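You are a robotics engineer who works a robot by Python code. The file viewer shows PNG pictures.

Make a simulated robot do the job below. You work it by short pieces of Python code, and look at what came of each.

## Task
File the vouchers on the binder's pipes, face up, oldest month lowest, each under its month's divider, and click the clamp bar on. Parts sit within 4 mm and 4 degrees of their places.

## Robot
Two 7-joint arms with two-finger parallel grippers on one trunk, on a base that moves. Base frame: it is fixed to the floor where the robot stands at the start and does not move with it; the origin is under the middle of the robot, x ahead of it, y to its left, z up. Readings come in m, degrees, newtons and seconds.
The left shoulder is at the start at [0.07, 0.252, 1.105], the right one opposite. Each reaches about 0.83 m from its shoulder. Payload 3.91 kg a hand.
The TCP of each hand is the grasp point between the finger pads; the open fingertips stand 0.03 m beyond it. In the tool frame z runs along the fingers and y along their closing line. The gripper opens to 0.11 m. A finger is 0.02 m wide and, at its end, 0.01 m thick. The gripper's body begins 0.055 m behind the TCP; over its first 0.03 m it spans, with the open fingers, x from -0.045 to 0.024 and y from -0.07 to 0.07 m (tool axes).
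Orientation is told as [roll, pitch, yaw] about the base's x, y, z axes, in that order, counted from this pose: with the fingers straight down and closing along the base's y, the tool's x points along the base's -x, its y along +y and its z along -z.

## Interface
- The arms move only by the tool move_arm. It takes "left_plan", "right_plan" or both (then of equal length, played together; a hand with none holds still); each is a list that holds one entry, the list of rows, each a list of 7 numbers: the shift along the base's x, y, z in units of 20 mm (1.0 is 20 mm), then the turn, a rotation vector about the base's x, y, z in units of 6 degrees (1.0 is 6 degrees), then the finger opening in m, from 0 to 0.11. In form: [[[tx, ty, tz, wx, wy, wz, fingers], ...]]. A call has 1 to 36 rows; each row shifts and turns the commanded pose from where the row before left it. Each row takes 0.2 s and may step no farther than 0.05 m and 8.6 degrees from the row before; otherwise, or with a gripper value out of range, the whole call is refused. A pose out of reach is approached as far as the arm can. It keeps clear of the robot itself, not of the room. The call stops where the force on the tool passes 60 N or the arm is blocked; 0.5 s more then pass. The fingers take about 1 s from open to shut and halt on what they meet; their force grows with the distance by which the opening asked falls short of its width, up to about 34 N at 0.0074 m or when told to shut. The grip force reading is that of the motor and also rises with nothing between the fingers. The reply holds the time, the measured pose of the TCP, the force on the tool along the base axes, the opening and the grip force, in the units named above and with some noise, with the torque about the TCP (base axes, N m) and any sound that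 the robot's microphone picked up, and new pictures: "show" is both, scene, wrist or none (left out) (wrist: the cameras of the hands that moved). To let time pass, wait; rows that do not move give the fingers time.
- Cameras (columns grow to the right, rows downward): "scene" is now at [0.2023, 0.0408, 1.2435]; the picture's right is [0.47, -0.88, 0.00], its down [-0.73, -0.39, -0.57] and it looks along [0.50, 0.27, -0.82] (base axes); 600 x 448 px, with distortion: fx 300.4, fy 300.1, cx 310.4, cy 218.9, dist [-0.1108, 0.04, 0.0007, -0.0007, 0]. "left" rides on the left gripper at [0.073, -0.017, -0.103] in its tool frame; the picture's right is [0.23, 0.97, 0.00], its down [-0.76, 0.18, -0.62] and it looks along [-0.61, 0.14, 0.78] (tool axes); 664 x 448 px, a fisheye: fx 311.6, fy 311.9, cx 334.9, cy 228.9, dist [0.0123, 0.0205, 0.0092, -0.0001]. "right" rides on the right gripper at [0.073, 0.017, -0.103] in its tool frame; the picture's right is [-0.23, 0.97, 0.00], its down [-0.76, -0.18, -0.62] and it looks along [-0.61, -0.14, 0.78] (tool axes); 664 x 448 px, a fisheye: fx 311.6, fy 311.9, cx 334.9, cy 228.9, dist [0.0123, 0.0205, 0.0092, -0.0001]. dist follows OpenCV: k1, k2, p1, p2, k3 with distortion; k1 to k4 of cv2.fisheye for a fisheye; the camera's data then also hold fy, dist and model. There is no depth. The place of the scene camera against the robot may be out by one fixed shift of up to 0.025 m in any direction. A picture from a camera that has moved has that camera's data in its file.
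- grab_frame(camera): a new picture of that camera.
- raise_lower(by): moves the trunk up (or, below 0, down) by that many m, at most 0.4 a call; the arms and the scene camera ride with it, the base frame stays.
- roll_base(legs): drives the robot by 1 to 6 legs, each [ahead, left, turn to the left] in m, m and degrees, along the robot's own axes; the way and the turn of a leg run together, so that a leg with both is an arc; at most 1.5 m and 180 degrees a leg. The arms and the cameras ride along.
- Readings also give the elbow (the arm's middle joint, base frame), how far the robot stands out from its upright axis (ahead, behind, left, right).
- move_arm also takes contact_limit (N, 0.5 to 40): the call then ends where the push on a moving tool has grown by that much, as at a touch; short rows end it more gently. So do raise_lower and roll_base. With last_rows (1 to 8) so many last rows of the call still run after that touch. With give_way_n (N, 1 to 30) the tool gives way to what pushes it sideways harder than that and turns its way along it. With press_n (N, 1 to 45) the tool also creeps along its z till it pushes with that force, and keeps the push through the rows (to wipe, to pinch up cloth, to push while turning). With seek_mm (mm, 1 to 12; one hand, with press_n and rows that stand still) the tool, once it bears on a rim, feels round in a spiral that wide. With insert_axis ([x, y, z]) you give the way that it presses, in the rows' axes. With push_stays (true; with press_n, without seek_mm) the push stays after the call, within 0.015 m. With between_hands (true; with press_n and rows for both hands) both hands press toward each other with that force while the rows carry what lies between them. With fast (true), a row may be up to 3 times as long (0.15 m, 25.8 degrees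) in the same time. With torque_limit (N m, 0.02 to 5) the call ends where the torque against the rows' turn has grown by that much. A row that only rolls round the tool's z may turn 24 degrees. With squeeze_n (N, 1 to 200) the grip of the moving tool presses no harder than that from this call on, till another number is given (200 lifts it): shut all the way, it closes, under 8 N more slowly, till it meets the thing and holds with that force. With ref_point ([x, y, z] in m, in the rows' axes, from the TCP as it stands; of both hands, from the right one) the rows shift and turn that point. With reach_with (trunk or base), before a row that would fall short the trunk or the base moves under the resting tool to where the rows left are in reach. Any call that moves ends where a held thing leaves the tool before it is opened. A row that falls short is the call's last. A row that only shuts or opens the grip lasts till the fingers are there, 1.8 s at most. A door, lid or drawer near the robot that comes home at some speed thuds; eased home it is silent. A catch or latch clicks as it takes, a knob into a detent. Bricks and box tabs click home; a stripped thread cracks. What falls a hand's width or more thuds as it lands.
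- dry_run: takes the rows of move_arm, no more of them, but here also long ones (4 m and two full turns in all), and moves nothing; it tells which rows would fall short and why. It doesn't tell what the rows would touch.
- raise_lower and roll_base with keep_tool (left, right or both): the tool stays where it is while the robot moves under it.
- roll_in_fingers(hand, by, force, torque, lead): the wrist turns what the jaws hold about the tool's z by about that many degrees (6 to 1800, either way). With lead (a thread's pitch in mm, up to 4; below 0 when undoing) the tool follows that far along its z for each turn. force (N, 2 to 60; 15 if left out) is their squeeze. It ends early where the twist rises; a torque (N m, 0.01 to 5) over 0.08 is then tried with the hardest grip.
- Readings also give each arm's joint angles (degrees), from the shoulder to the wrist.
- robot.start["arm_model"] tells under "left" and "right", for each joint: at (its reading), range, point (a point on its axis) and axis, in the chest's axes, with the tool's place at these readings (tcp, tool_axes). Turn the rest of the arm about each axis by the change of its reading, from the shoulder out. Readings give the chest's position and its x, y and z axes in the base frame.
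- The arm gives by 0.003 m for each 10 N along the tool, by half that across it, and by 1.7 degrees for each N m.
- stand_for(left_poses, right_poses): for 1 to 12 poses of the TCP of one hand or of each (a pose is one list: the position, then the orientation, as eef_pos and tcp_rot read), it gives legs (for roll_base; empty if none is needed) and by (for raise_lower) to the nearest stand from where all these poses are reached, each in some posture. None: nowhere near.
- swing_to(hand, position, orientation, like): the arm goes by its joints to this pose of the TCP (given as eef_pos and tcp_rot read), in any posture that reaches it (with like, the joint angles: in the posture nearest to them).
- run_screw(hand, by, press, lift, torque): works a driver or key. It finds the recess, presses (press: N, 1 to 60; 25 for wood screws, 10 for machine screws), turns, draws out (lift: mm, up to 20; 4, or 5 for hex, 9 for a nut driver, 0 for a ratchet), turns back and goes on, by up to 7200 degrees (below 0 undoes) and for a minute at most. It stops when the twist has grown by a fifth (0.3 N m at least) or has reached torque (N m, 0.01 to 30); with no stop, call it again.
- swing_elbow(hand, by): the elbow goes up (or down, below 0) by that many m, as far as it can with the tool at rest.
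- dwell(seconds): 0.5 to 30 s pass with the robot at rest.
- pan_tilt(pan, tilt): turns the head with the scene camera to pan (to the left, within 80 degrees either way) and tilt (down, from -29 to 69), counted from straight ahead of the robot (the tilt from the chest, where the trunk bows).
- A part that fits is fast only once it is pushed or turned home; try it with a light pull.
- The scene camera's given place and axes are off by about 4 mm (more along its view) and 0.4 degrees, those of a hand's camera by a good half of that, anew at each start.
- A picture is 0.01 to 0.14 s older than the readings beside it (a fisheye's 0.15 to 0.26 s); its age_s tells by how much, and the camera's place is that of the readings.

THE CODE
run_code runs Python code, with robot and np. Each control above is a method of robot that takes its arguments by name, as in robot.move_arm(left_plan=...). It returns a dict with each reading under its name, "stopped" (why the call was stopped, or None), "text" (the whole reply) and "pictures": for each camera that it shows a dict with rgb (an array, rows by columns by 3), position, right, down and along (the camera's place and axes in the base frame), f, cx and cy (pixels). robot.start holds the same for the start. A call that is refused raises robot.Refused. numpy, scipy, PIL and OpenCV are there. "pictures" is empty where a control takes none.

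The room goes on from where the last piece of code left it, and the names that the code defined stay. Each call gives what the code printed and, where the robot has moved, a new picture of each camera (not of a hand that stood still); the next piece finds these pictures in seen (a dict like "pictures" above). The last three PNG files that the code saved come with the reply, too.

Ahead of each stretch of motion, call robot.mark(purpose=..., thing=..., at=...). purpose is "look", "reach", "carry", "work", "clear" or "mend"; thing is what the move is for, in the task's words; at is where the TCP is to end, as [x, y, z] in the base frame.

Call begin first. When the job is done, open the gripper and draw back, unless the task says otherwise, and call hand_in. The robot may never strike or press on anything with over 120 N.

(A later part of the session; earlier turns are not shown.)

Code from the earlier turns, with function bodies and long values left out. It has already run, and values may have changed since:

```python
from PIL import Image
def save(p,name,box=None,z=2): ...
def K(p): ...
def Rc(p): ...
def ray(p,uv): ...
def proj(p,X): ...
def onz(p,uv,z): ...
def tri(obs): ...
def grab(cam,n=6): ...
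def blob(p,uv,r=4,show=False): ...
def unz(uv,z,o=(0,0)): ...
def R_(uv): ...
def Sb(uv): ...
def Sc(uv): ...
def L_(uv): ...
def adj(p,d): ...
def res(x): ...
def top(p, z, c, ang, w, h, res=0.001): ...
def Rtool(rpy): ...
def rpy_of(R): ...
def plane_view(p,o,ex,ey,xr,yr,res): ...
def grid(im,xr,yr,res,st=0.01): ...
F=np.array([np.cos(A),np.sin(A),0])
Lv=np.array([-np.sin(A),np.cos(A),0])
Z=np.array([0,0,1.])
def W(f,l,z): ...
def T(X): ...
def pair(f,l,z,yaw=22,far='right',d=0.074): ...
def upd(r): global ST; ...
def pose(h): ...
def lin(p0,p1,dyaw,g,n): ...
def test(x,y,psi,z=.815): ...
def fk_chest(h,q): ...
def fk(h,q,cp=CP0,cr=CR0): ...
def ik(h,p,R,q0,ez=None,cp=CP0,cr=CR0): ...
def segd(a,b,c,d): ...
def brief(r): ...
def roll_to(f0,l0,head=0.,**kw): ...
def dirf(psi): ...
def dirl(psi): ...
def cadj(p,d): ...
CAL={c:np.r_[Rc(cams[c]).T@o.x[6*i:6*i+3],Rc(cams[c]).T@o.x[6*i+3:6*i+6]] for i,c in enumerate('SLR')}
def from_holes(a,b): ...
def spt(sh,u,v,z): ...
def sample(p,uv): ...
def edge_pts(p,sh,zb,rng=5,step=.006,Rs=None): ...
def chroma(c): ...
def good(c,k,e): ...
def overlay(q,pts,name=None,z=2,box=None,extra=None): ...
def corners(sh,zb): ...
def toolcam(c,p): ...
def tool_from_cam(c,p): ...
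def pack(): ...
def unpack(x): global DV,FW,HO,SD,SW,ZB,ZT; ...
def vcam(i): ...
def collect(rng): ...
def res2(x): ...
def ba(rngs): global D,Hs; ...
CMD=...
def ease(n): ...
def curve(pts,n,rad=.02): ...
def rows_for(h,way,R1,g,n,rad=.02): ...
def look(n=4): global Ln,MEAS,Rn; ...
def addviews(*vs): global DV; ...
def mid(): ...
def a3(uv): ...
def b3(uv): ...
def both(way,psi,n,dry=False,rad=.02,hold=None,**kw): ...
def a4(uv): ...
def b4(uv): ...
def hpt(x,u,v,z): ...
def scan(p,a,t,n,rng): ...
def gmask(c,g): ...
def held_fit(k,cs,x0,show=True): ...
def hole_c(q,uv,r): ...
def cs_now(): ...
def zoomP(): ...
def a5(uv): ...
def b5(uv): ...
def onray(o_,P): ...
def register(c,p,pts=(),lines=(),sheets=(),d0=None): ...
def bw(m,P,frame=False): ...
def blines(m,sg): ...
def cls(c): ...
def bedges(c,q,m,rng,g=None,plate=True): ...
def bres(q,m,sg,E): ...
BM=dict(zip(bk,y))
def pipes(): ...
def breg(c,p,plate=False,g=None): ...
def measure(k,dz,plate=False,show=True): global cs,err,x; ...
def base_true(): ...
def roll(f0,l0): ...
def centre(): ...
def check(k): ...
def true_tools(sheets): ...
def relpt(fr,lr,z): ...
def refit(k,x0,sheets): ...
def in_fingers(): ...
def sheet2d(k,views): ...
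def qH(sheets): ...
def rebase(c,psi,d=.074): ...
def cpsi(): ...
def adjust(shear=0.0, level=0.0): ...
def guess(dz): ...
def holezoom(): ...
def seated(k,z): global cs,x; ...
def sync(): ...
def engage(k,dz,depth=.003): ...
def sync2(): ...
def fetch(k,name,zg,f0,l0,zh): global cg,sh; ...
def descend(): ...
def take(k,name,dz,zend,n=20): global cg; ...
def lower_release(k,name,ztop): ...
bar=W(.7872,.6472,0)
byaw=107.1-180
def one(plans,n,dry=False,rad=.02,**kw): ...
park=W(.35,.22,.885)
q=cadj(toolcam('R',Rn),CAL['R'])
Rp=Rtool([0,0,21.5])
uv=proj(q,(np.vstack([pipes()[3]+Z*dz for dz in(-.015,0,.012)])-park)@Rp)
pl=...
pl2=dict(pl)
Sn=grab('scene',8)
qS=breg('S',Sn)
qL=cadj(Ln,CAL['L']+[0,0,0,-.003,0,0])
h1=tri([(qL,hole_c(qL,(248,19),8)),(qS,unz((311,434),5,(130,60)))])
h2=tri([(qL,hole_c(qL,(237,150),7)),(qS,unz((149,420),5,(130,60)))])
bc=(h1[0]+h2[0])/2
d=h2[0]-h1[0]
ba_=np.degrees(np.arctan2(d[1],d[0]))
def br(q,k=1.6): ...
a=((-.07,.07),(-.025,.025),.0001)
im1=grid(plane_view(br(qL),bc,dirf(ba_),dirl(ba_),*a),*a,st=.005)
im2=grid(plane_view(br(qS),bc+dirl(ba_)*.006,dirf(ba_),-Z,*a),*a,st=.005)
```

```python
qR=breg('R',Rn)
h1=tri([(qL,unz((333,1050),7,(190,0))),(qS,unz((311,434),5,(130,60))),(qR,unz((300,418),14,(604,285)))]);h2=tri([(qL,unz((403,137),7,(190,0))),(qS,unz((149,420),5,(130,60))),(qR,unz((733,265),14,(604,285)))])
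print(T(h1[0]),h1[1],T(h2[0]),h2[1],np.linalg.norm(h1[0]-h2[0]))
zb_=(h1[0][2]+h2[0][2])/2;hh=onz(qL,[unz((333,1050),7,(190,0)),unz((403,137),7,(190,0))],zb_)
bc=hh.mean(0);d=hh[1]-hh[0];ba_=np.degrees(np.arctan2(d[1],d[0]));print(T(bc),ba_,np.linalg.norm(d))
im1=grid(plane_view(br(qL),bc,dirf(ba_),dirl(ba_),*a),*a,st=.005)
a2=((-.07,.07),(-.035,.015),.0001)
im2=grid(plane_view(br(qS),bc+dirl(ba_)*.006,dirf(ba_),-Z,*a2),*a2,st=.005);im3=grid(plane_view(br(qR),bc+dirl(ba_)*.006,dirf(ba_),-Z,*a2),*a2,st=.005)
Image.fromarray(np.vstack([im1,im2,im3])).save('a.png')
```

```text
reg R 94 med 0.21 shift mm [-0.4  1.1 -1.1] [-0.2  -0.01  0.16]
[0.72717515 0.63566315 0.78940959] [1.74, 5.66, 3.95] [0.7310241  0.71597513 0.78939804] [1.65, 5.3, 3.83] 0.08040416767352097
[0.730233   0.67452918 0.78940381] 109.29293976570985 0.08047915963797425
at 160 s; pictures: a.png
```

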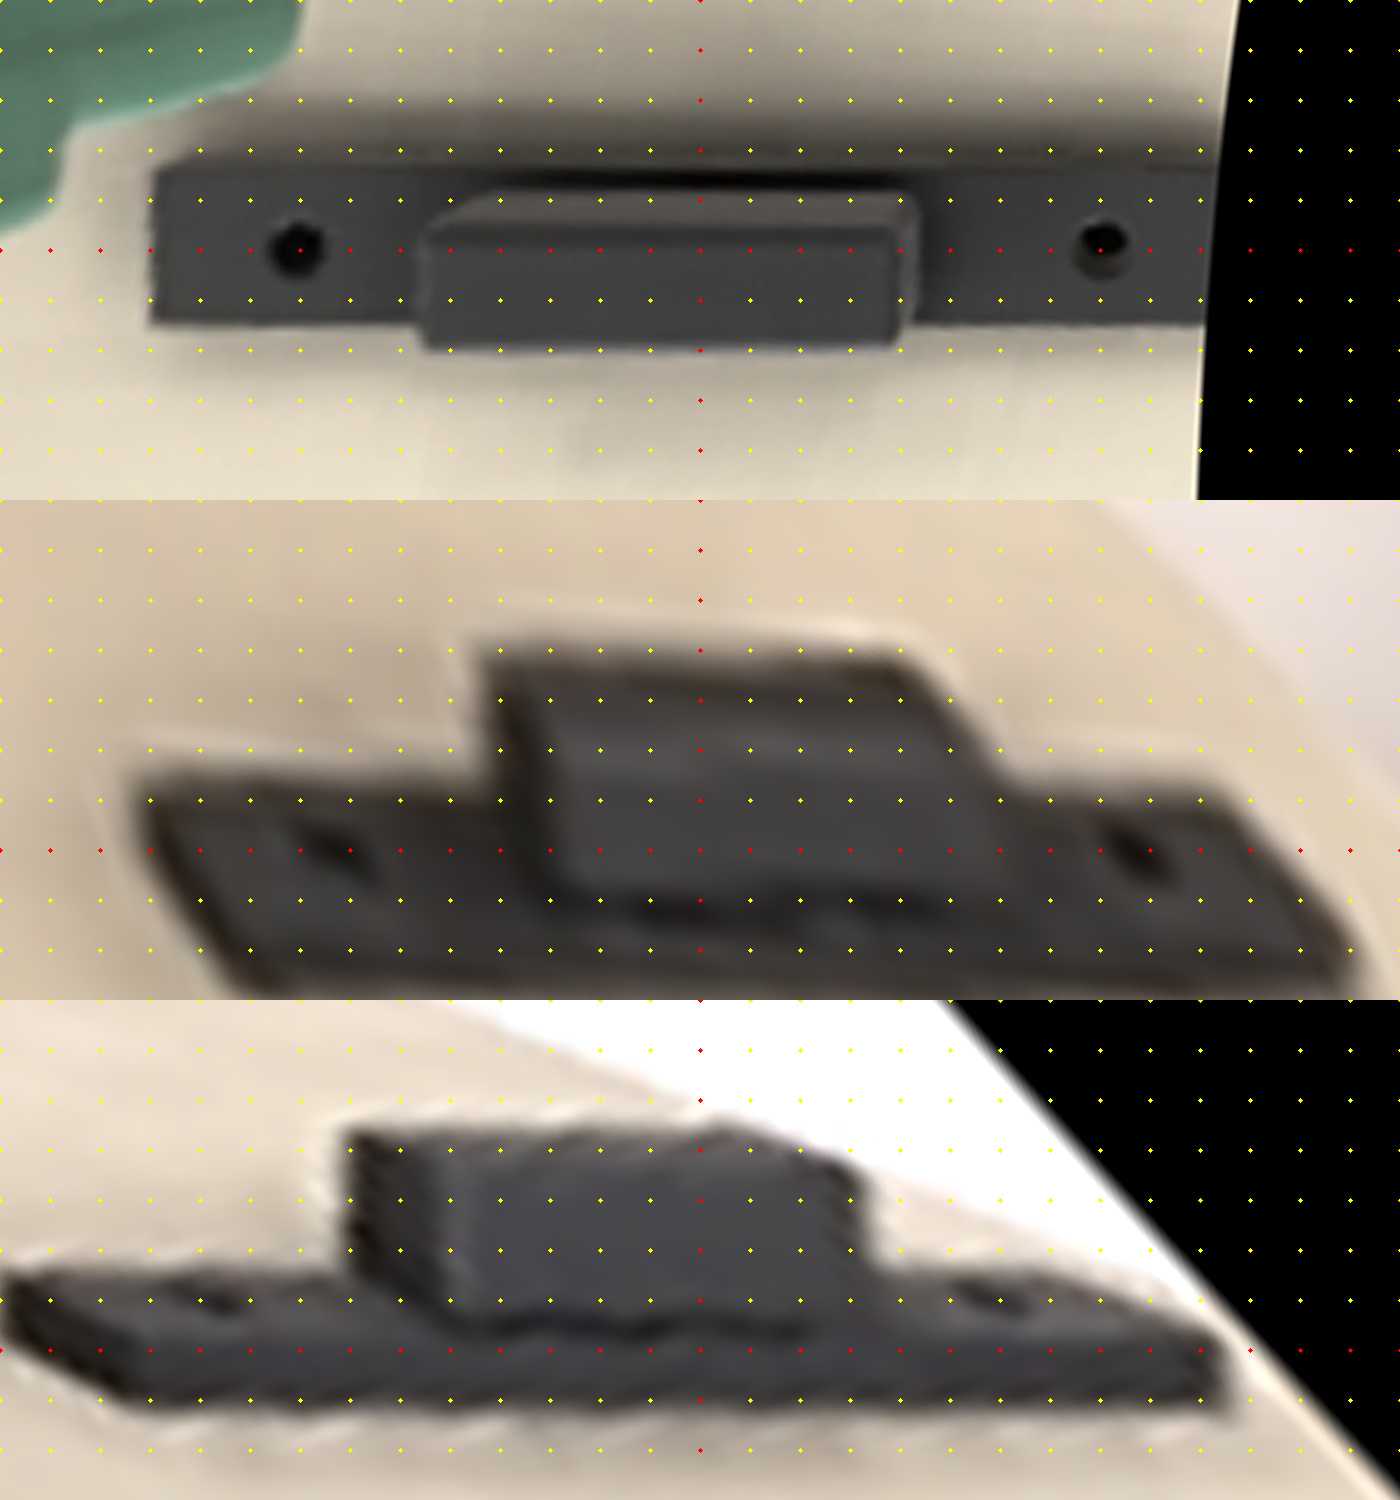

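```python
r=robot.dwell(seconds=0.6);brief(r);look(8);Sn=grab('scene',8)
save(br(Ln),'a.png',(160,0,300,190),6);save(br(Sn),'b.png',(135,125,215,170),12);save(br(Rn),'c.png',(604,280,664,330),14)
```

```text
t 160.4 stopped: None base [-0.1057, 0.3467, -0.4] chest [-0.0503, 0.3446, 1.1131]
  left T [0.7859 0.6443 0.8623] [-0.3, 0.1, -73.0] F [-0.   0.4  0. ] M [-0.01 -0.04  0.03] g 0.0453 [100.6, 52.9, -61.8, 52.2, 73.2, -93.2, -76.6]
  right T [0.348  0.2194 0.8861] [0.1, -0.3, 21.5] F [-0.9 -0.1  0.1] M [0.01 0.02 0.02] g 0.0597 [107.0, 15.6, -83.9, 121.4, 80.7, -98.4, 82.6]
  {'left_mean force': [-0.06, -0.05, -0.21], 'right_mean force': [-0.08, -0.19, 0.01]}
  left by cam [0.7871 0.6452 0.8643] [-9.000e-02 -6.000e-02 -7.296e+01] minus cmd mm [-0.1 -2.  -0.7]
  right by cam [0.3493 0.2183 0.8851] [ 0.1  -0.25 21.59] minus cmd mm [-0.7 -1.7  0.1]
at 160 s; pictures: scene, a.png, b.png, c.png
```

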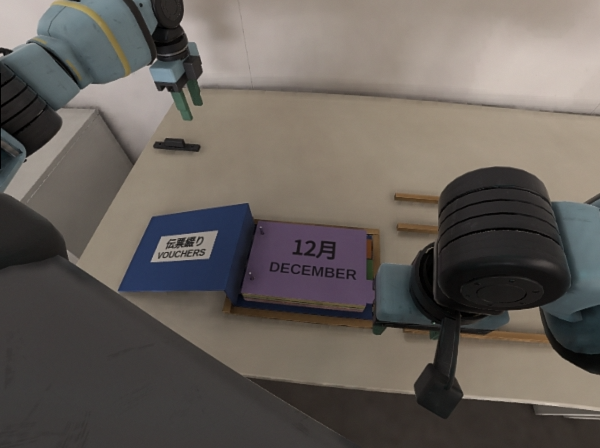

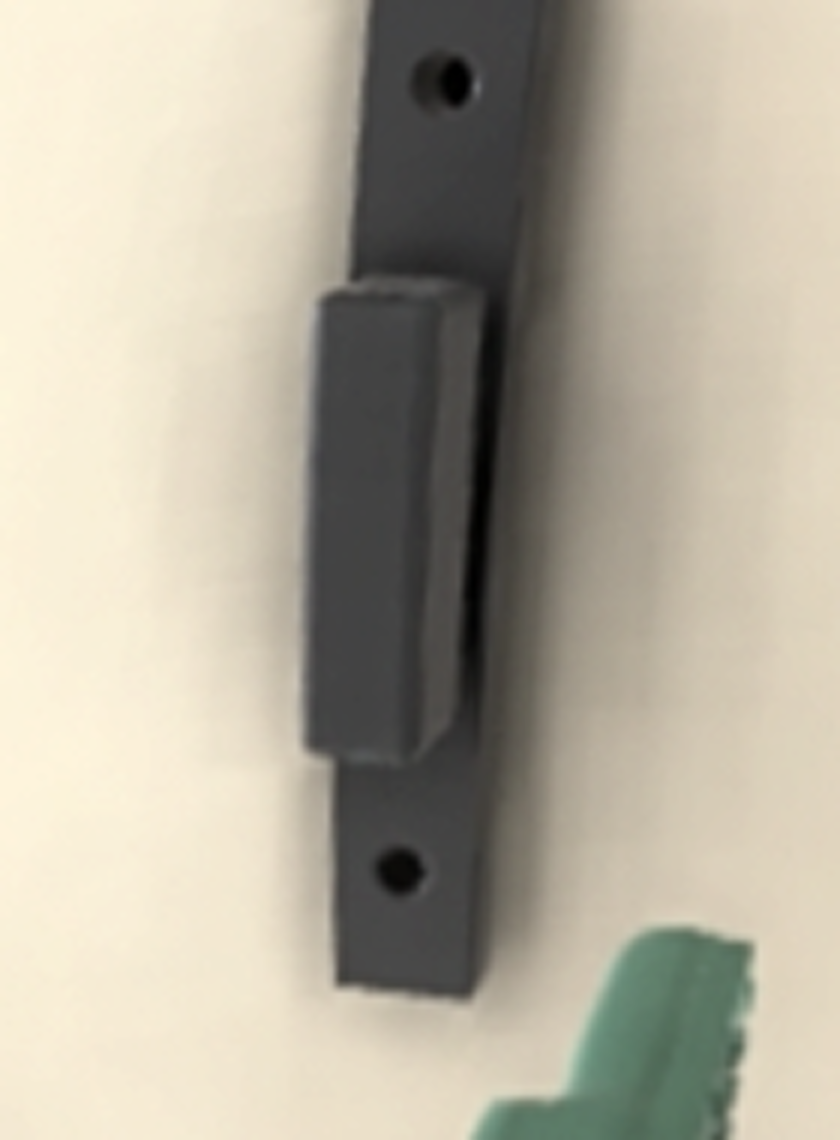

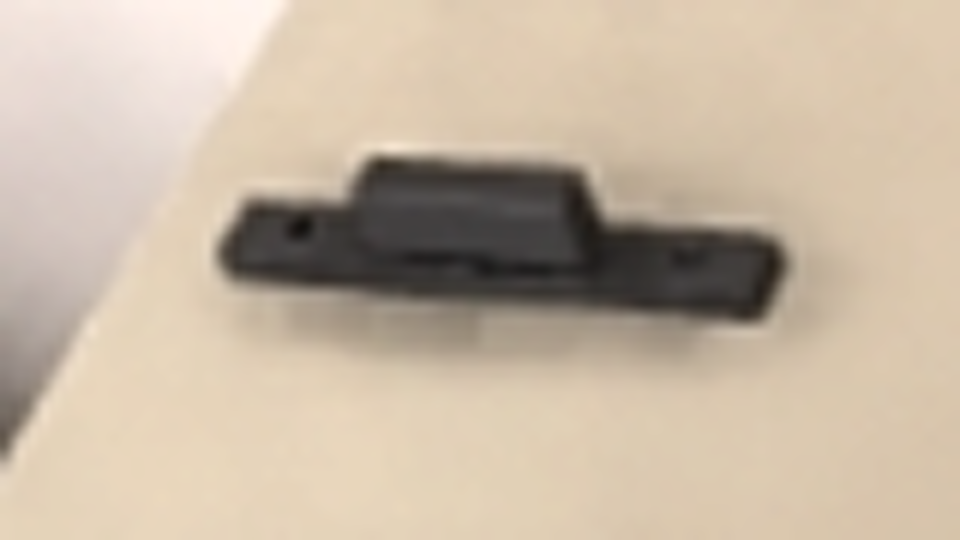

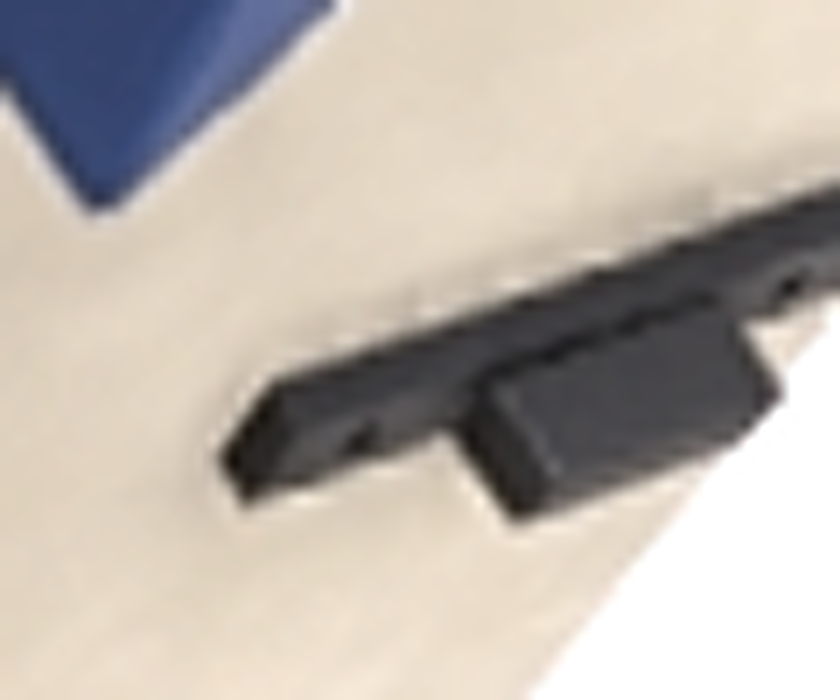

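```python
qS=breg('S',Sn);qL=cadj(Ln,CAL['L']+[0,0,0,-.003,0,0]);qR=breg('R',Rn)
u1,u2=unz((400,871),6,(160,0)),unz((444,83),6,(160,0))
h1=tri([(qL,u1),(qS,unz((688,255),12,(135,125))),(qR,unz((358,441),14,(604,280)))]);h2=tri([(qL,u2),(qS,unz((298,227),12,(135,125))),(qR,unz((790,286),14,(604,280)))])
print(T(h1[0]),h1[1],T(h2[0]),h2[1],np.linalg.norm(h1[0]-h2[0]))
zb_=(h1[0][2]+h2[0][2])/2;hh=onz(qL,[u1,u2],zb_)
bc=hh.mean(0);d=hh[1]-hh[0];ba_=np.degrees(np.arctan2(d[1],d[0]));print(T(bc),ba_,np.linalg.norm(d))
im1=grid(plane_view(br(qL),bc,dirf(ba_),dirl(ba_),*a),*a,st=.005)
im2=grid(plane_view(br(qS),bc+dirl(ba_)*.006,dirf(ba_),-Z,*a2),*a2,st=.005);im3=grid(plane_view(br(qR),bc+dirl(ba_)*.006,dirf(ba_),-Z,*a2),*a2,st=.005)
Image.fromarray(np.vstack([im1,im2,im3])).save('a.png')
assert max(h1[1]+h2[1])<2.5 and .786<zb_<.793
sync2();gp=np.r_[bc[:2],zb_+.0305];Rb=Rtool([0,0,ba_-180])
robot.mark(purpose='reach',thing='clamp bar',at=list(map(float,gp)))
r=one({'left':([gp+Z*.035,gp],Rb,.03)},7);look(4)
qL=cadj(Ln,CAL['L']+[0,0,0,-.003,0,0]);overlay(br(qL),proj(qL,hh),'b.png',4.5,(220,20,440,300))
```

```text
reg S 181 med 0.22 shift mm [-0.1  0.1 -0.8] [ 0.1   0.06 -0.01]
  reg R 93 med 0.21 shift mm [-1.   0.3 -1.1] [-0.2  -0.01  0.15]
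[0.72175154 0.63775091 0.79079763] [0.05, 0.14, 0.13] [0.72491586 0.71775472 0.79066466] [0.08, 0.05, 0.08] 0.08006647855930266
[0.72334785 0.67769719 0.79073114] 109.63478016502266 0.08009981866970203
t 162.1 stopped: None base [-0.1057, 0.3467, -0.4] chest [-0.0514, 0.3454, 1.1131]
  left T [0.7237 0.6801 0.8214] [0.1, 0.4, -70.3] F [ 0.7 -0.2 -0.1] M [-0.    0.02  0.  ] g 0.0303 [88.8, 66.9, -62.0, 73.0, 78.8, -86.3, -66.4]
  right T [0.3481 0.2194 0.8861] [0.1, -0.3, 21.5] F [0.2 0.5 0.3] M [ 0.01  0.02 -0.01] g 0.0597 [106.9, 15.6, -84.0, 121.4, 80.6, -98.3, 82.6]
  {"left joints allow a turn about the tool's z of": [100.0, -240.0]}
  left by cam [0.7253 0.6799 0.8223] [ 2.000e-02  2.600e-01 -7.036e+01] minus cmd mm [2.  2.2 1. ]
  right by cam [0.3494 0.2183 0.8851] [ 0.11 -0.24 21.59] minus cmd mm [ 0.5 -0.4 -0.3]
at 162 s; pictures: scene, left, a.png, b.png
```

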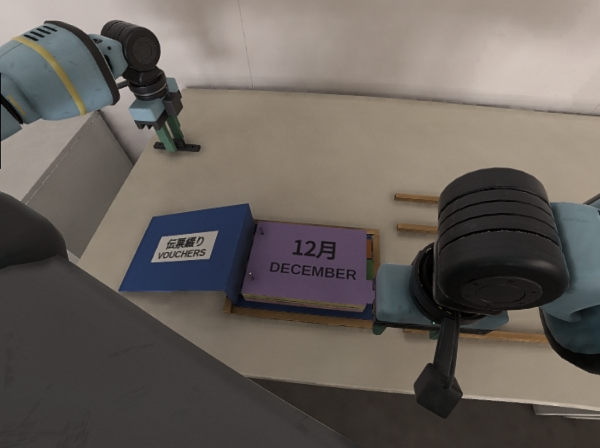

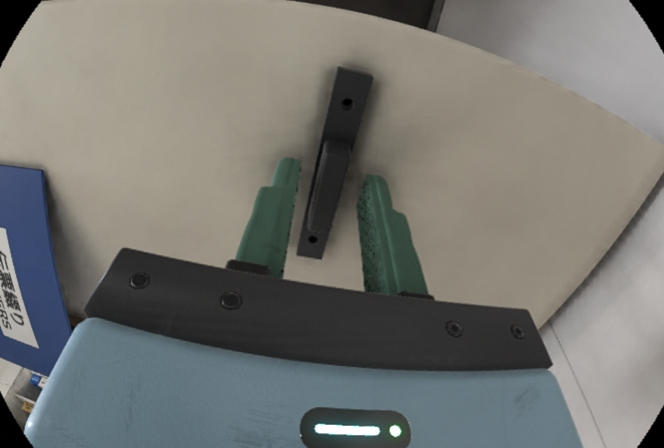

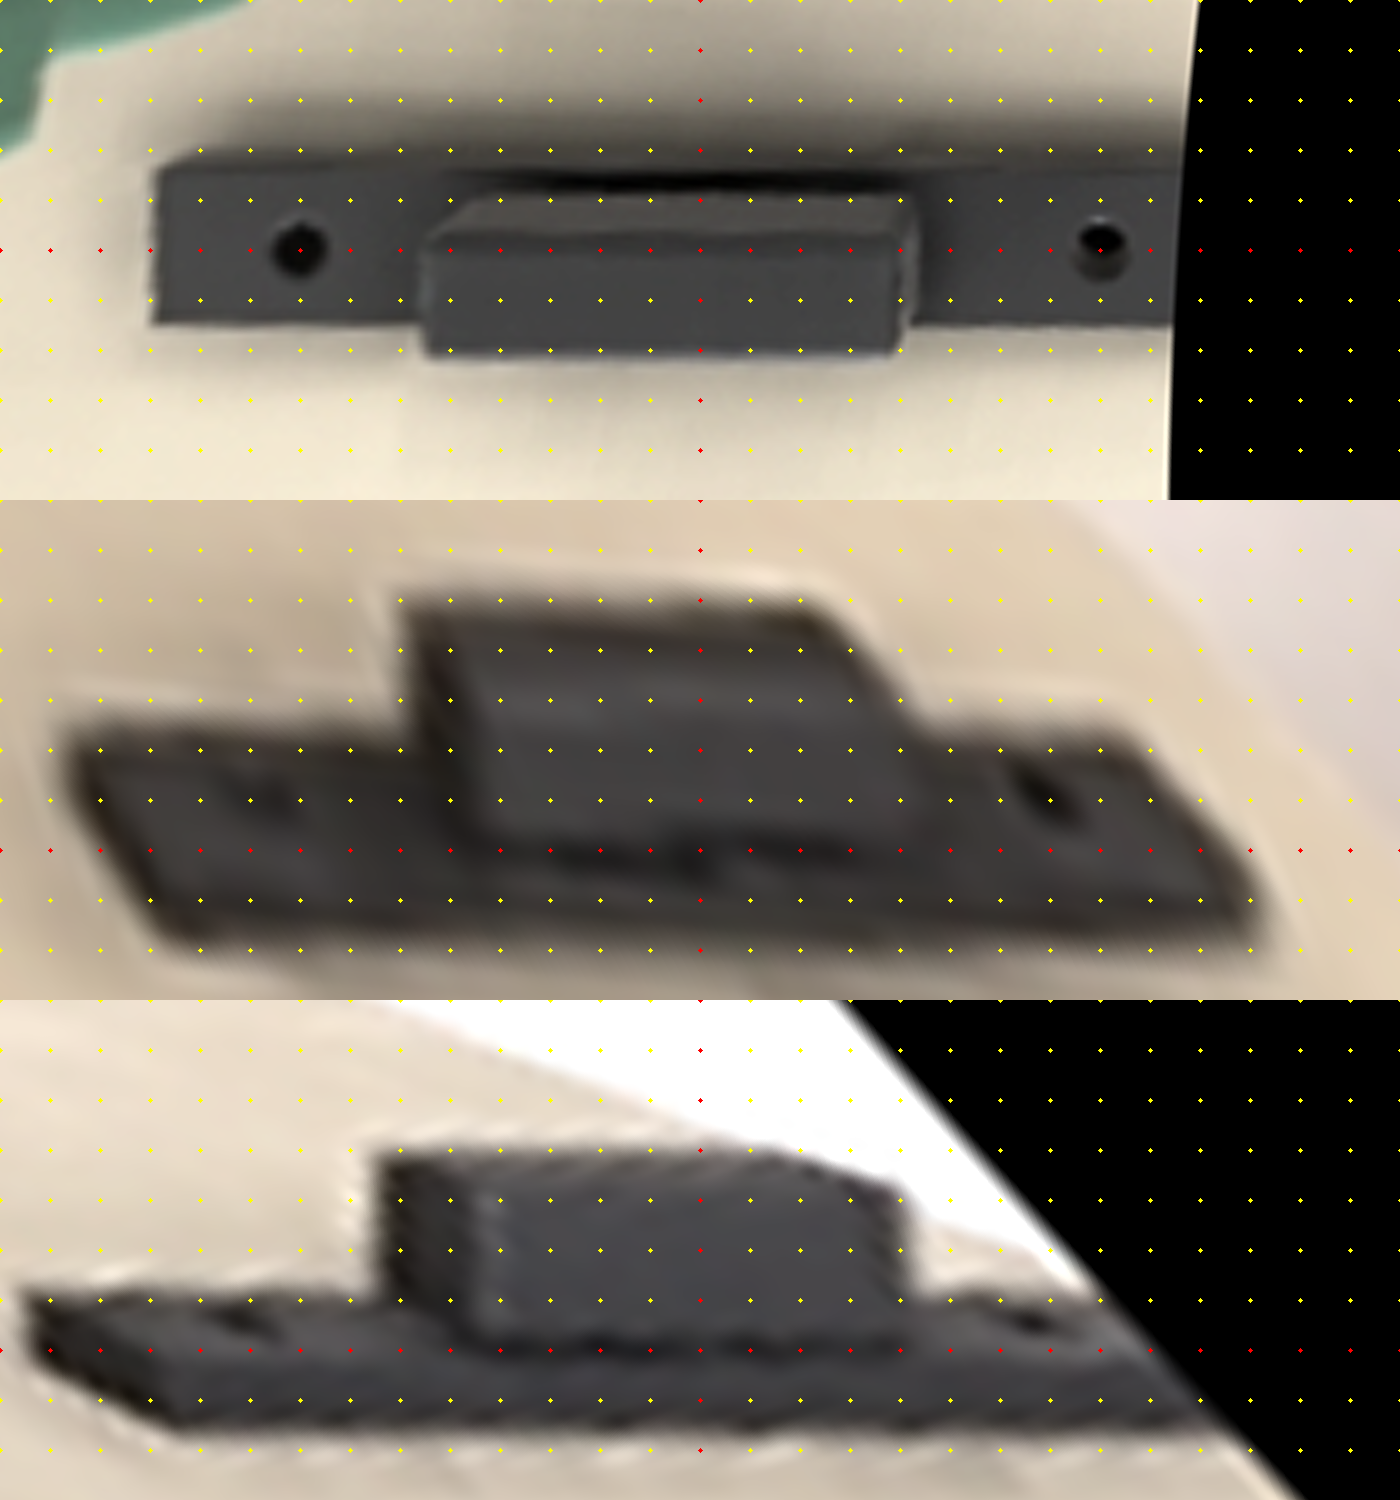

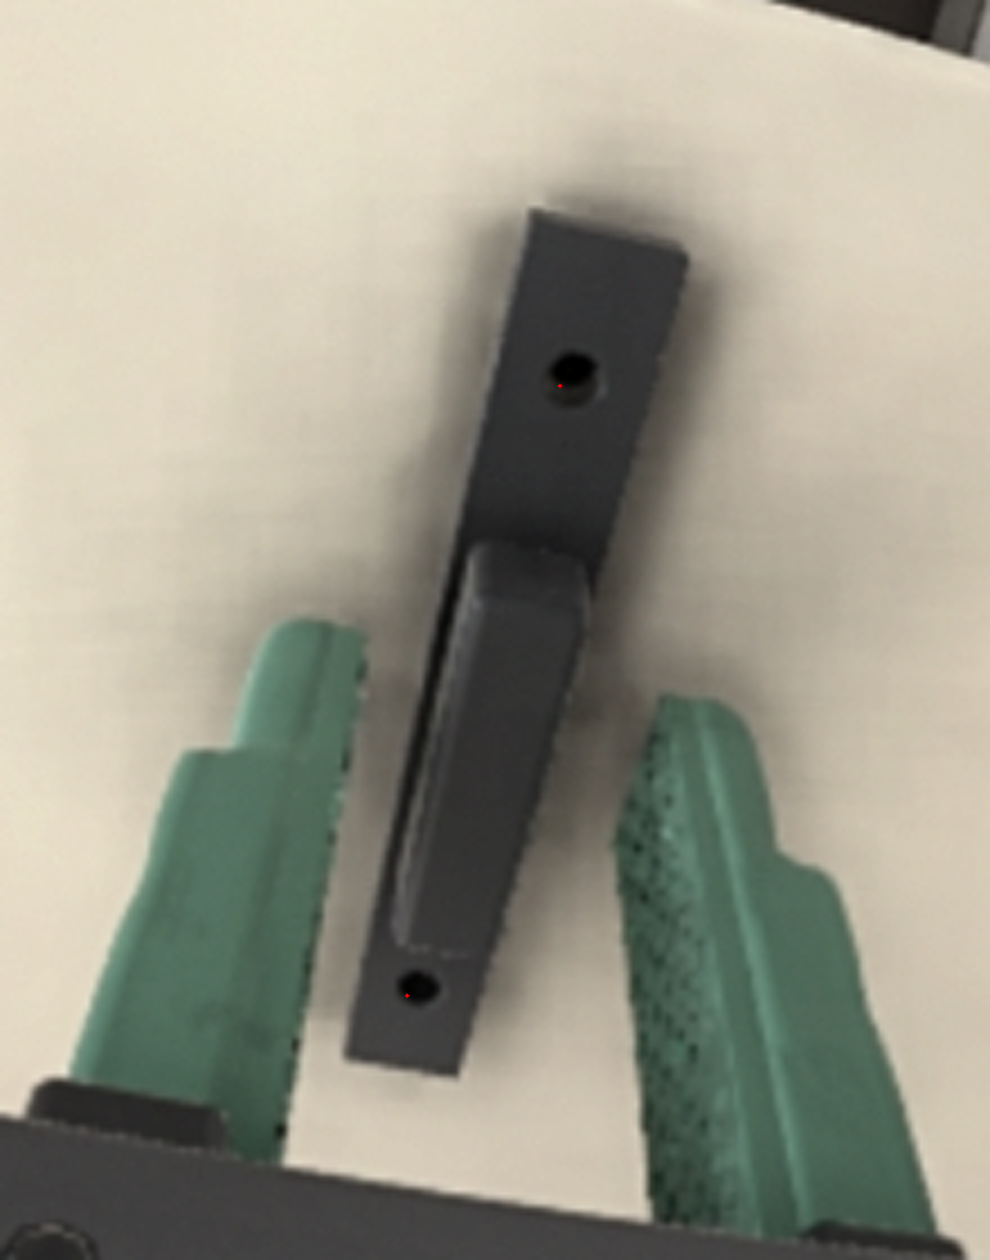

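```python
r=one({'left':([gp-Lv*.001-F*.0007-Z*.001],Rb,0.)},3)
assert .007<r['left_grip_width']<.0145, r['left_grip_width']
PM=pipes()[[1,3]].mean(0);Rf=Rtool([0,0,BM['psi']-180]);hv=np.r_[PM[:2],.884]
pl={'left':([gp+Z*.06,np.r_[(PM+F*.05+Lv*.02)[:2],.92],hv+Z*.03,hv],Rf,0.)}
d=one(pl,16,dry=True);print(d);assert d.startswith('every')
robot.mark(purpose='carry',thing='clamp bar',at=[*map(float,PM[:2]),.857])
r=one(pl,16,rad=.03);print(r['left_grip_force']);look(8);Sn=grab('scene',8)
save(br(Ln),'a.png',(220,20,440,300),4.5);save(br(Sn),'b.png',(215,190,305,310),10);save(br(Rn),'c.png',(564,150,664,300),8)
```

```text
t 163.5 stopped: None base [-0.1057, 0.3467, -0.4] chest [-0.0516, 0.3453, 1.1132]
  left T [0.7228 0.6788 0.821 ] [0.1, 0.5, -70.3] F [0.2 1.4 2.6] M [-0.04  0.04  0.01] g 0.0109 [88.7, 67.0, -61.9, 73.4, 78.8, -86.3, -66.1]
  right T [0.3478 0.2195 0.8862] [0.1, -0.3, 21.5] F [ 0.   0.6 -0.3] M [-0.02 -0.02 -0.02] g 0.0597 [106.9, 15.6, -84.0, 121.4, 80.6, -98.2, 82.6]
  {"left joints allow a turn about the tool's z of": [100.0, -240.0]}
every row is in reach
t 167.1 stopped: None base [-0.1057, 0.3467, -0.4] chest [-0.0514, 0.3453, 1.1128]
  left T [0.4559 0.4321 0.8837] [0.2, 0.2, -158.2] F [-0.4 -1.  -1.3] M [ 0.01 -0.01 -0.01] g 0.0109 [92.8, 56.5, -66.7, 136.4, 80.2, -100.5, -81.9]
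  right T [0.348  0.2194 0.8862] [0.1, -0.3, 21.5] F [-0.7  0.1  0.2] M [-0.01 -0.03  0.  ] g 0.0597 [106.9, 15.6, -84.0, 121.4, 80.6, -98.3, 82.6]
  {"left joints allow a turn about the tool's z of": [90.0, -250.0]}
33.6
  left by cam [0.4549 0.4331 0.8846] [ 1.9000e-01  7.0000e-02 -1.5816e+02] minus cmd mm [-0.5  2.7  0.6]
  right by cam [0.3493 0.2184 0.8851] [ 0.11 -0.26 21.6 ] minus cmd mm [ 0.4 -0.3 -0.3]
at 167 s; pictures: scene, left, a.png, b.png, c.png
```

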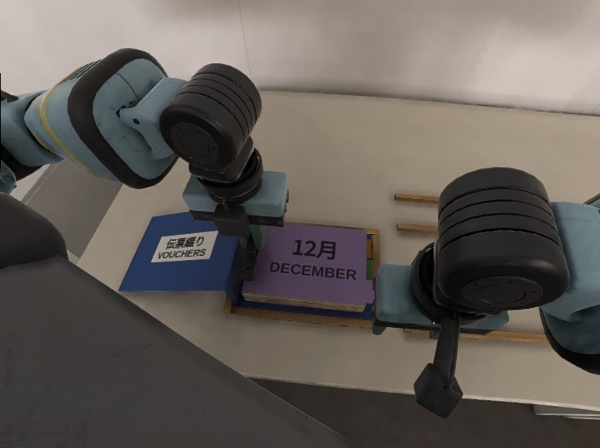

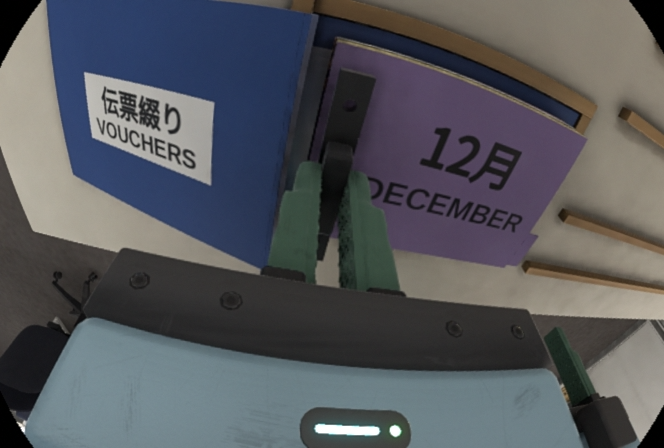

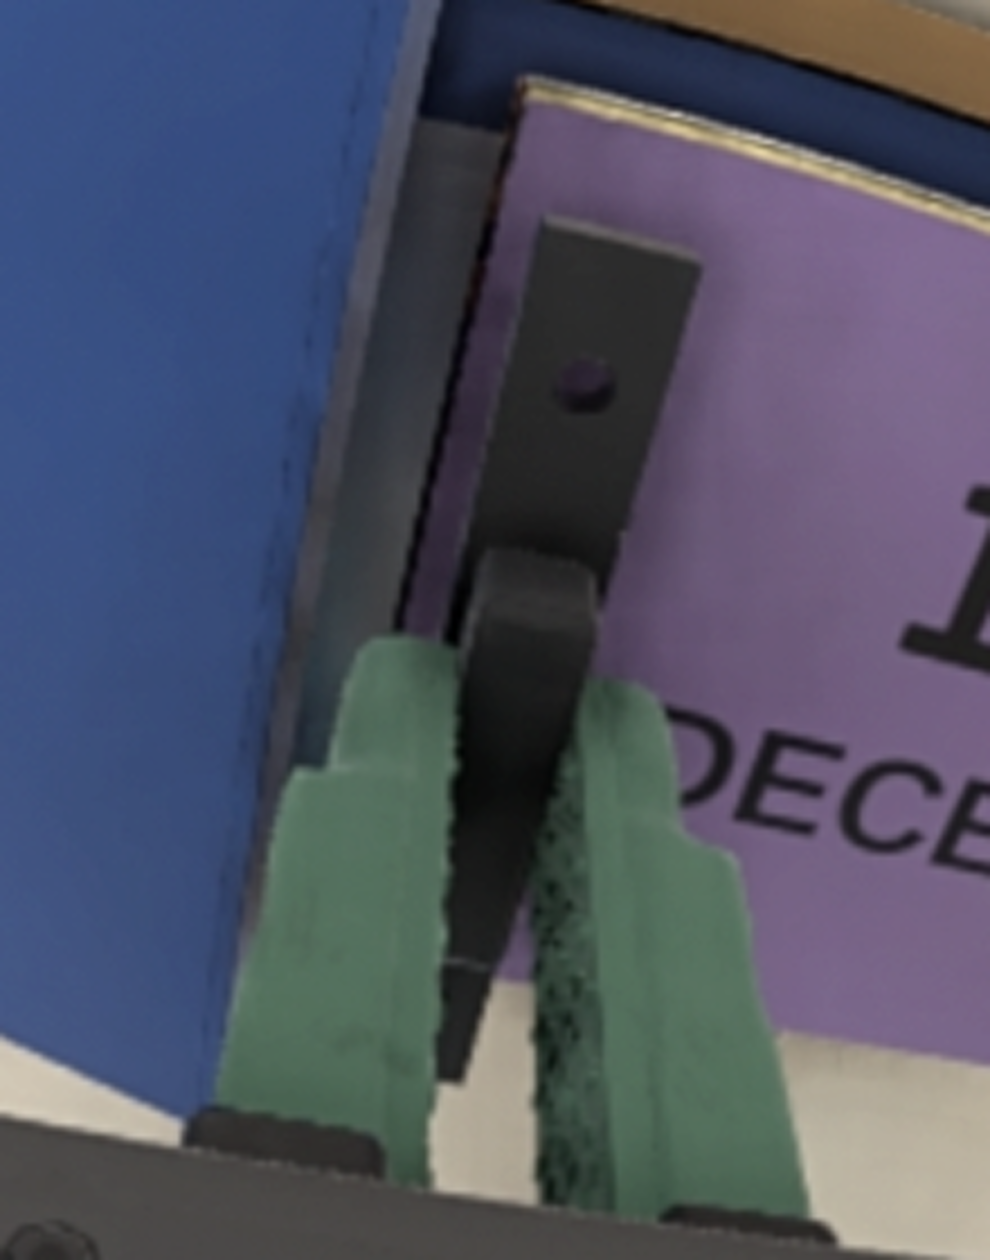

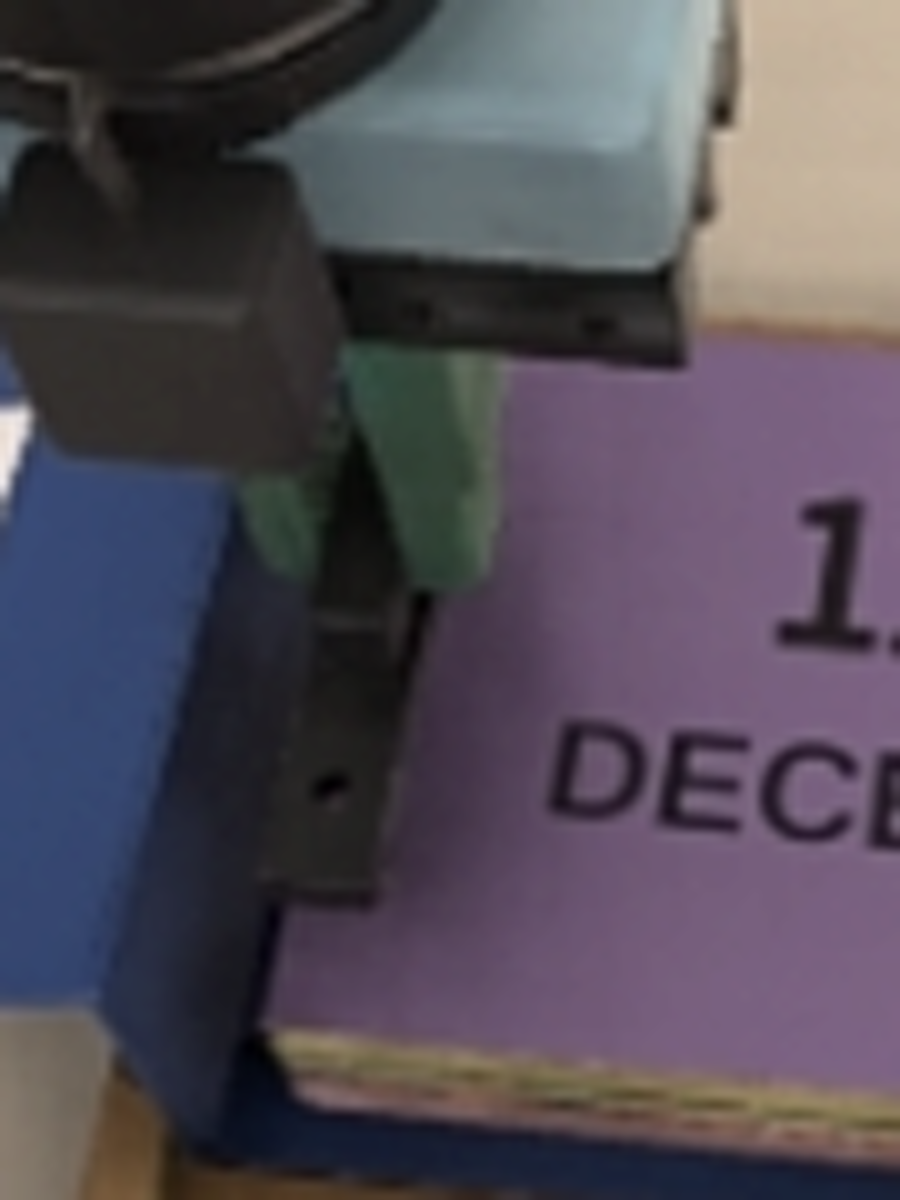

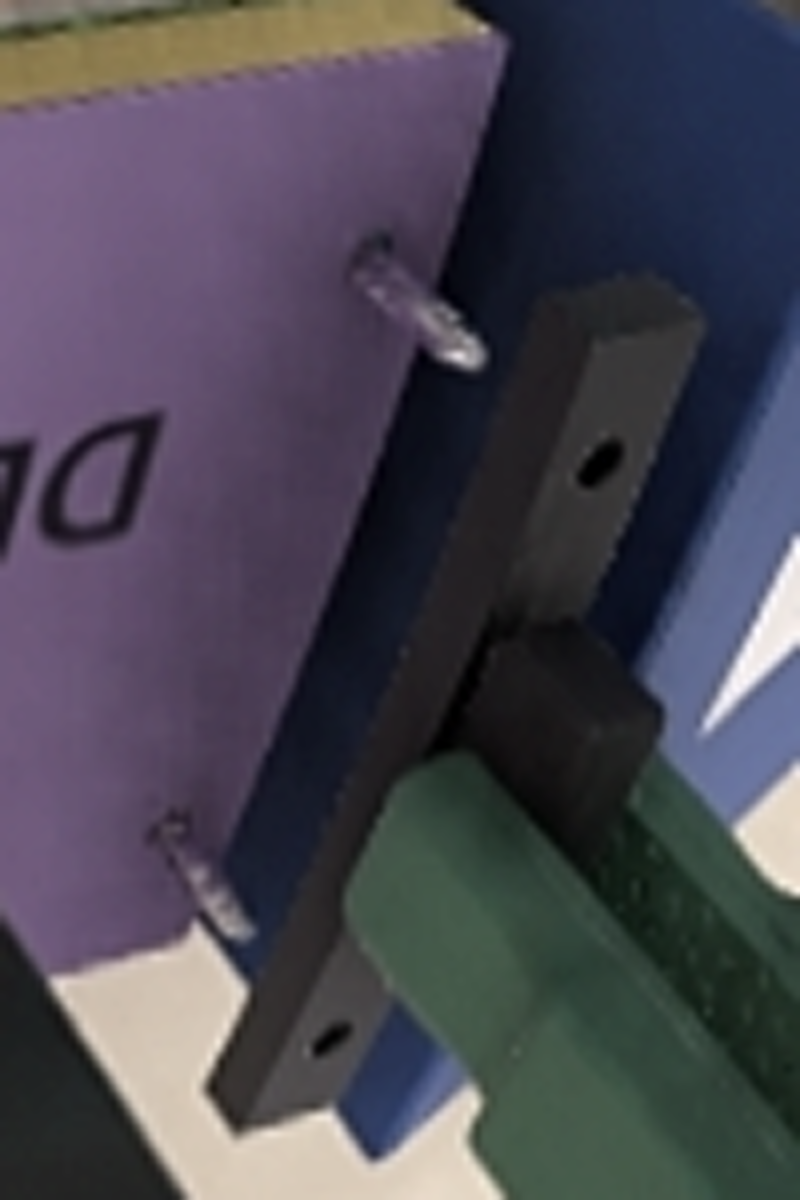

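```python
qL=breg('L',Ln,g=.011);qS=breg('S',Sn);qR=breg('R',Rn,g=.06)
pp=pipes()[[1,3]];tipsR=np.array([unz((232,920),8,(564,150)),unz((462,349),8,(564,150))]);print('R tips resid',(proj(qR,pp)-tipsR).round(2))
uL=unz((585,384),4.5,(220,20))
hf=tri([(qL,uL),(qR,unz((331,1040),8,(564,150)))]);hn=tri([(qS,unz((331,789),10,(215,190))),(qR,unz((600,463),8,(564,150)))])
print((T(hf[0]-pp[0])*1000).round(1),hf[1],(T(hn[0]-pp[1])*1000).round(1),hn[1])
for z in(.853,.854,.855):
    P=onz(qL,[uL]+[unz(u,4.5,(220,20)) for u in((541,222),(701,262),(463,1082))],z);print(z,(T(P-pp[0])*1000).round(1).tolist(),np.linalg.norm(P[2]-P[3]),np.degrees(np.arctan2(*(P[2]-P[3])[1::-1])))
```

```text
reg L 257 med 0.3 shift mm [ 2.1 -2.4  0.3] [-0.3  -0.26  0.03]
  reg S 163 med 0.22 shift mm [-0.   0.2 -0.7] [ 0.09  0.06 -0.01]
  reg R 93 med 0.27 shift mm [-1.   0.3 -1. ] [-0.19  0.01  0.14]
R tips resid [[1.3  1.1 ]
 [1.34 0.89]]
[-0.4  0.4 18.3] [0.17, 0.17] [-1.1 -0.2 18.7] [0.16, 0.16]
0.853 [[-0.6, 0.2, 17.4], [14.3, 8.1, 17.4], [14.2, -7.5, 17.4], [-95.6, -7.1, 17.4]] 0.1097837184240072 21.771255775263565
0.854 [[-0.3, 0.3, 18.4], [14.5, 8.2, 18.4], [14.3, -7.3, 18.4], [-94.6, -6.9, 18.4]] 0.1089737914583298 21.77125577526355
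0.855 [[-0.0, 0.5, 19.4], [14.6, 8.2, 19.4], [14.5, -7.2, 19.4], [-93.7, -6.7, 19.4]] 0.10816386449265238 21.771255775263544
at 167 s; pictures: none, as the robot has not moved
```

```python
p1=CMD['left'][0]+W(.0005,-.0003,-.002)
r=one({'left':([p1,p1-Z*.027],Rf,0.)},12,rad=.001,contact_limit=5);look(6);Sn=grab('scene',4)
save(br(Ln),'a.png',(220,20,440,300),4);save(br(Rn),'c.png',(564,140,664,290),8)
```

```text
t 169.8 stopped: stopped in row 11 (left hand): the force on the tool changed by as much as was asked; the commanded pose now lies on the row's line, as far along as the tool got base [-0.1057, 0.3467, -0.4] chest [-0.0513, 0.3453, 1.1128]
  left T [0.4564 0.4318 0.8603] [0.0, 0.3, -158.2] F [-1.2 -1.8 -0.9] M [ 0.05 -0.09  0.  ] g 0.0109 [90.0, 56.6, -68.6, 135.7, 75.9, -98.6, -82.9]
  right T [0.348  0.2193 0.8861] [0.1, -0.3, 21.5] F [ 0.8  0.3 -0.7] M [0.01 0.01 0.02] g 0.0597 [106.9, 15.6, -84.0, 121.4, 80.6, -98.3, 82.6]
  {"left joints allow a turn about the tool's z of": [90.0, -260.0], 'heard': 'snap', 'stopped in row 11 (left hand)': "the force on the tool changed by as much as was asked; the commanded pose now lies on the row's line, as far along as the tool got"}
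  left by cam [0.4566 0.4324 0.8605] [  -0.      0.19 -158.26] minus cmd mm [0.7 2.3 5.5]
  right by cam [0.3493 0.2184 0.8851] [ 0.11 -0.25 21.59] minus cmd mm [ 0.4 -0.3 -0.3]
at 170 s; pictures: scene, left, a.png, c.png
```

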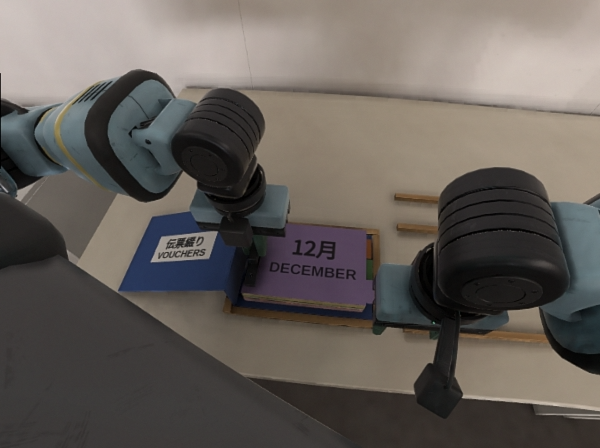

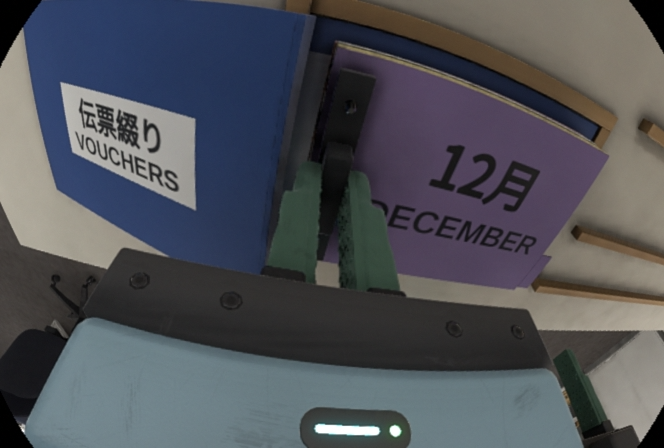

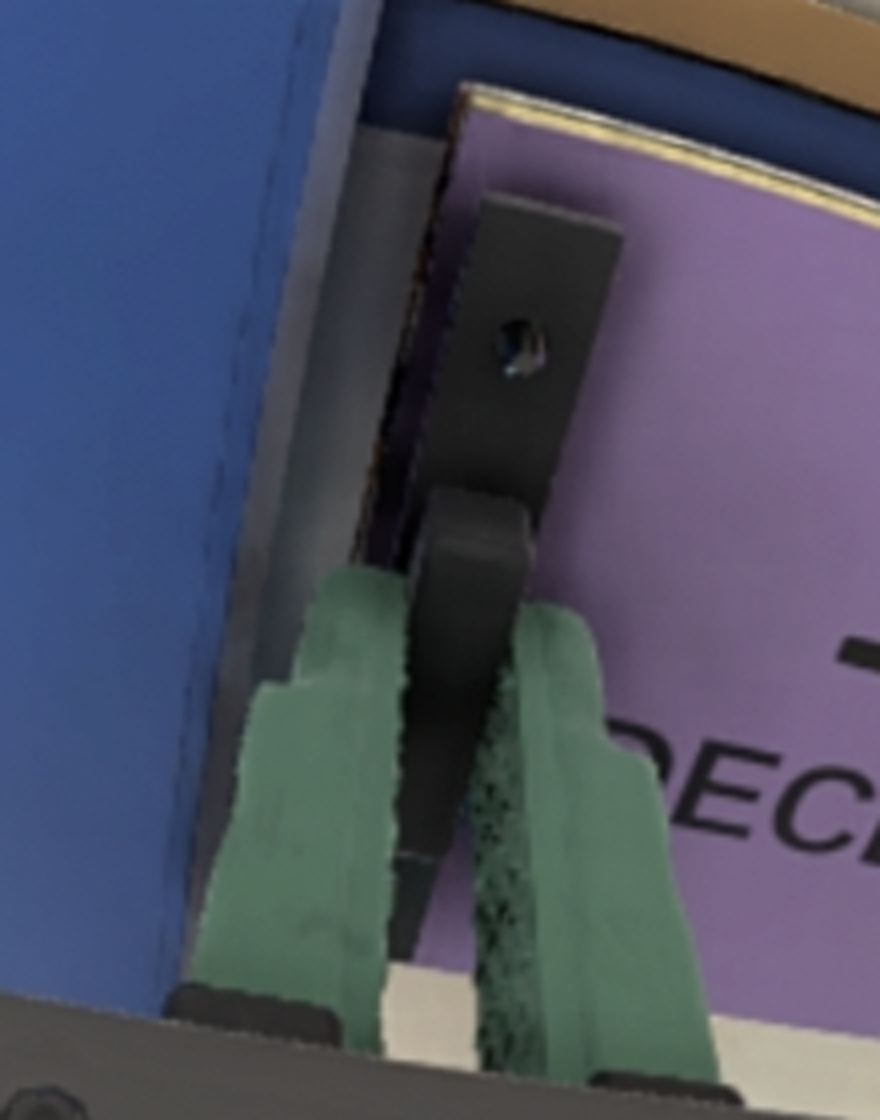

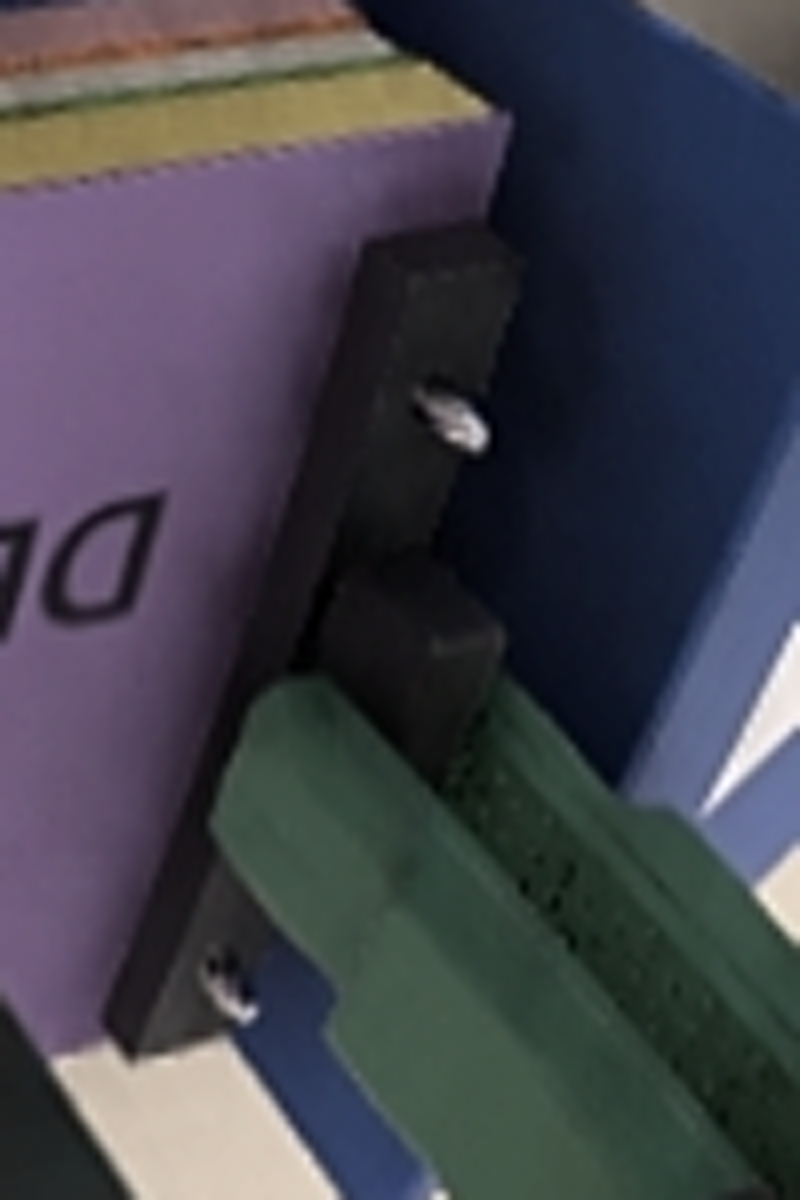

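```python
robot.mark(purpose='work',thing='clamp bar',at=[*map(float,PM[:2]),.857])
r=robot.move_arm(left_plan=[[[0,0,0,0,0,0,0.]]*7],press_n=22);brief(r);look(6);Sn=grab('scene',4)
save(br(Ln),'a.png',(220,20,440,300),4);save(br(Rn),'c.png',(564,140,664,290),8)
```

```text
t 171.3 stopped: None base [-0.1057, 0.3467, -0.4] chest [-0.0521, 0.3448, 1.1133]
  left T [0.4563 0.4319 0.8602] [0.0, 0.4, -158.2] F [-0.9 -0.4 22.7] M [0.13 0.11 0.04] g 0.0109 [89.8, 56.7, -68.5, 135.6, 75.7, -98.4, -83.2]
  right T [0.3483 0.2198 0.8851] [0.1, -0.3, 21.5] F [-0.1  0.5 -0.3] M [-0.    0.02  0.03] g 0.0597 [106.9, 15.6, -84.0, 121.4, 80.6, -98.3, 82.6]
  {'left_mean force': [-0.64, -0.59, 18.85], 'right_mean force': [0.15, -0.25, -0.09], "left joints allow a turn about the tool's z of": [90.0, -260.0]}
  left by cam [0.4571 0.4322 0.8593] [ 1.5000e-01  3.9000e-01 -1.5824e+02] minus cmd mm [1.3 2.1 4.3]
  right by cam [0.3484 0.2197 0.886 ] [ 0.15 -0.34 21.56] minus cmd mm [-0.5  1.   0.6]
at 171 s; pictures: scene, a.png, c.png
```

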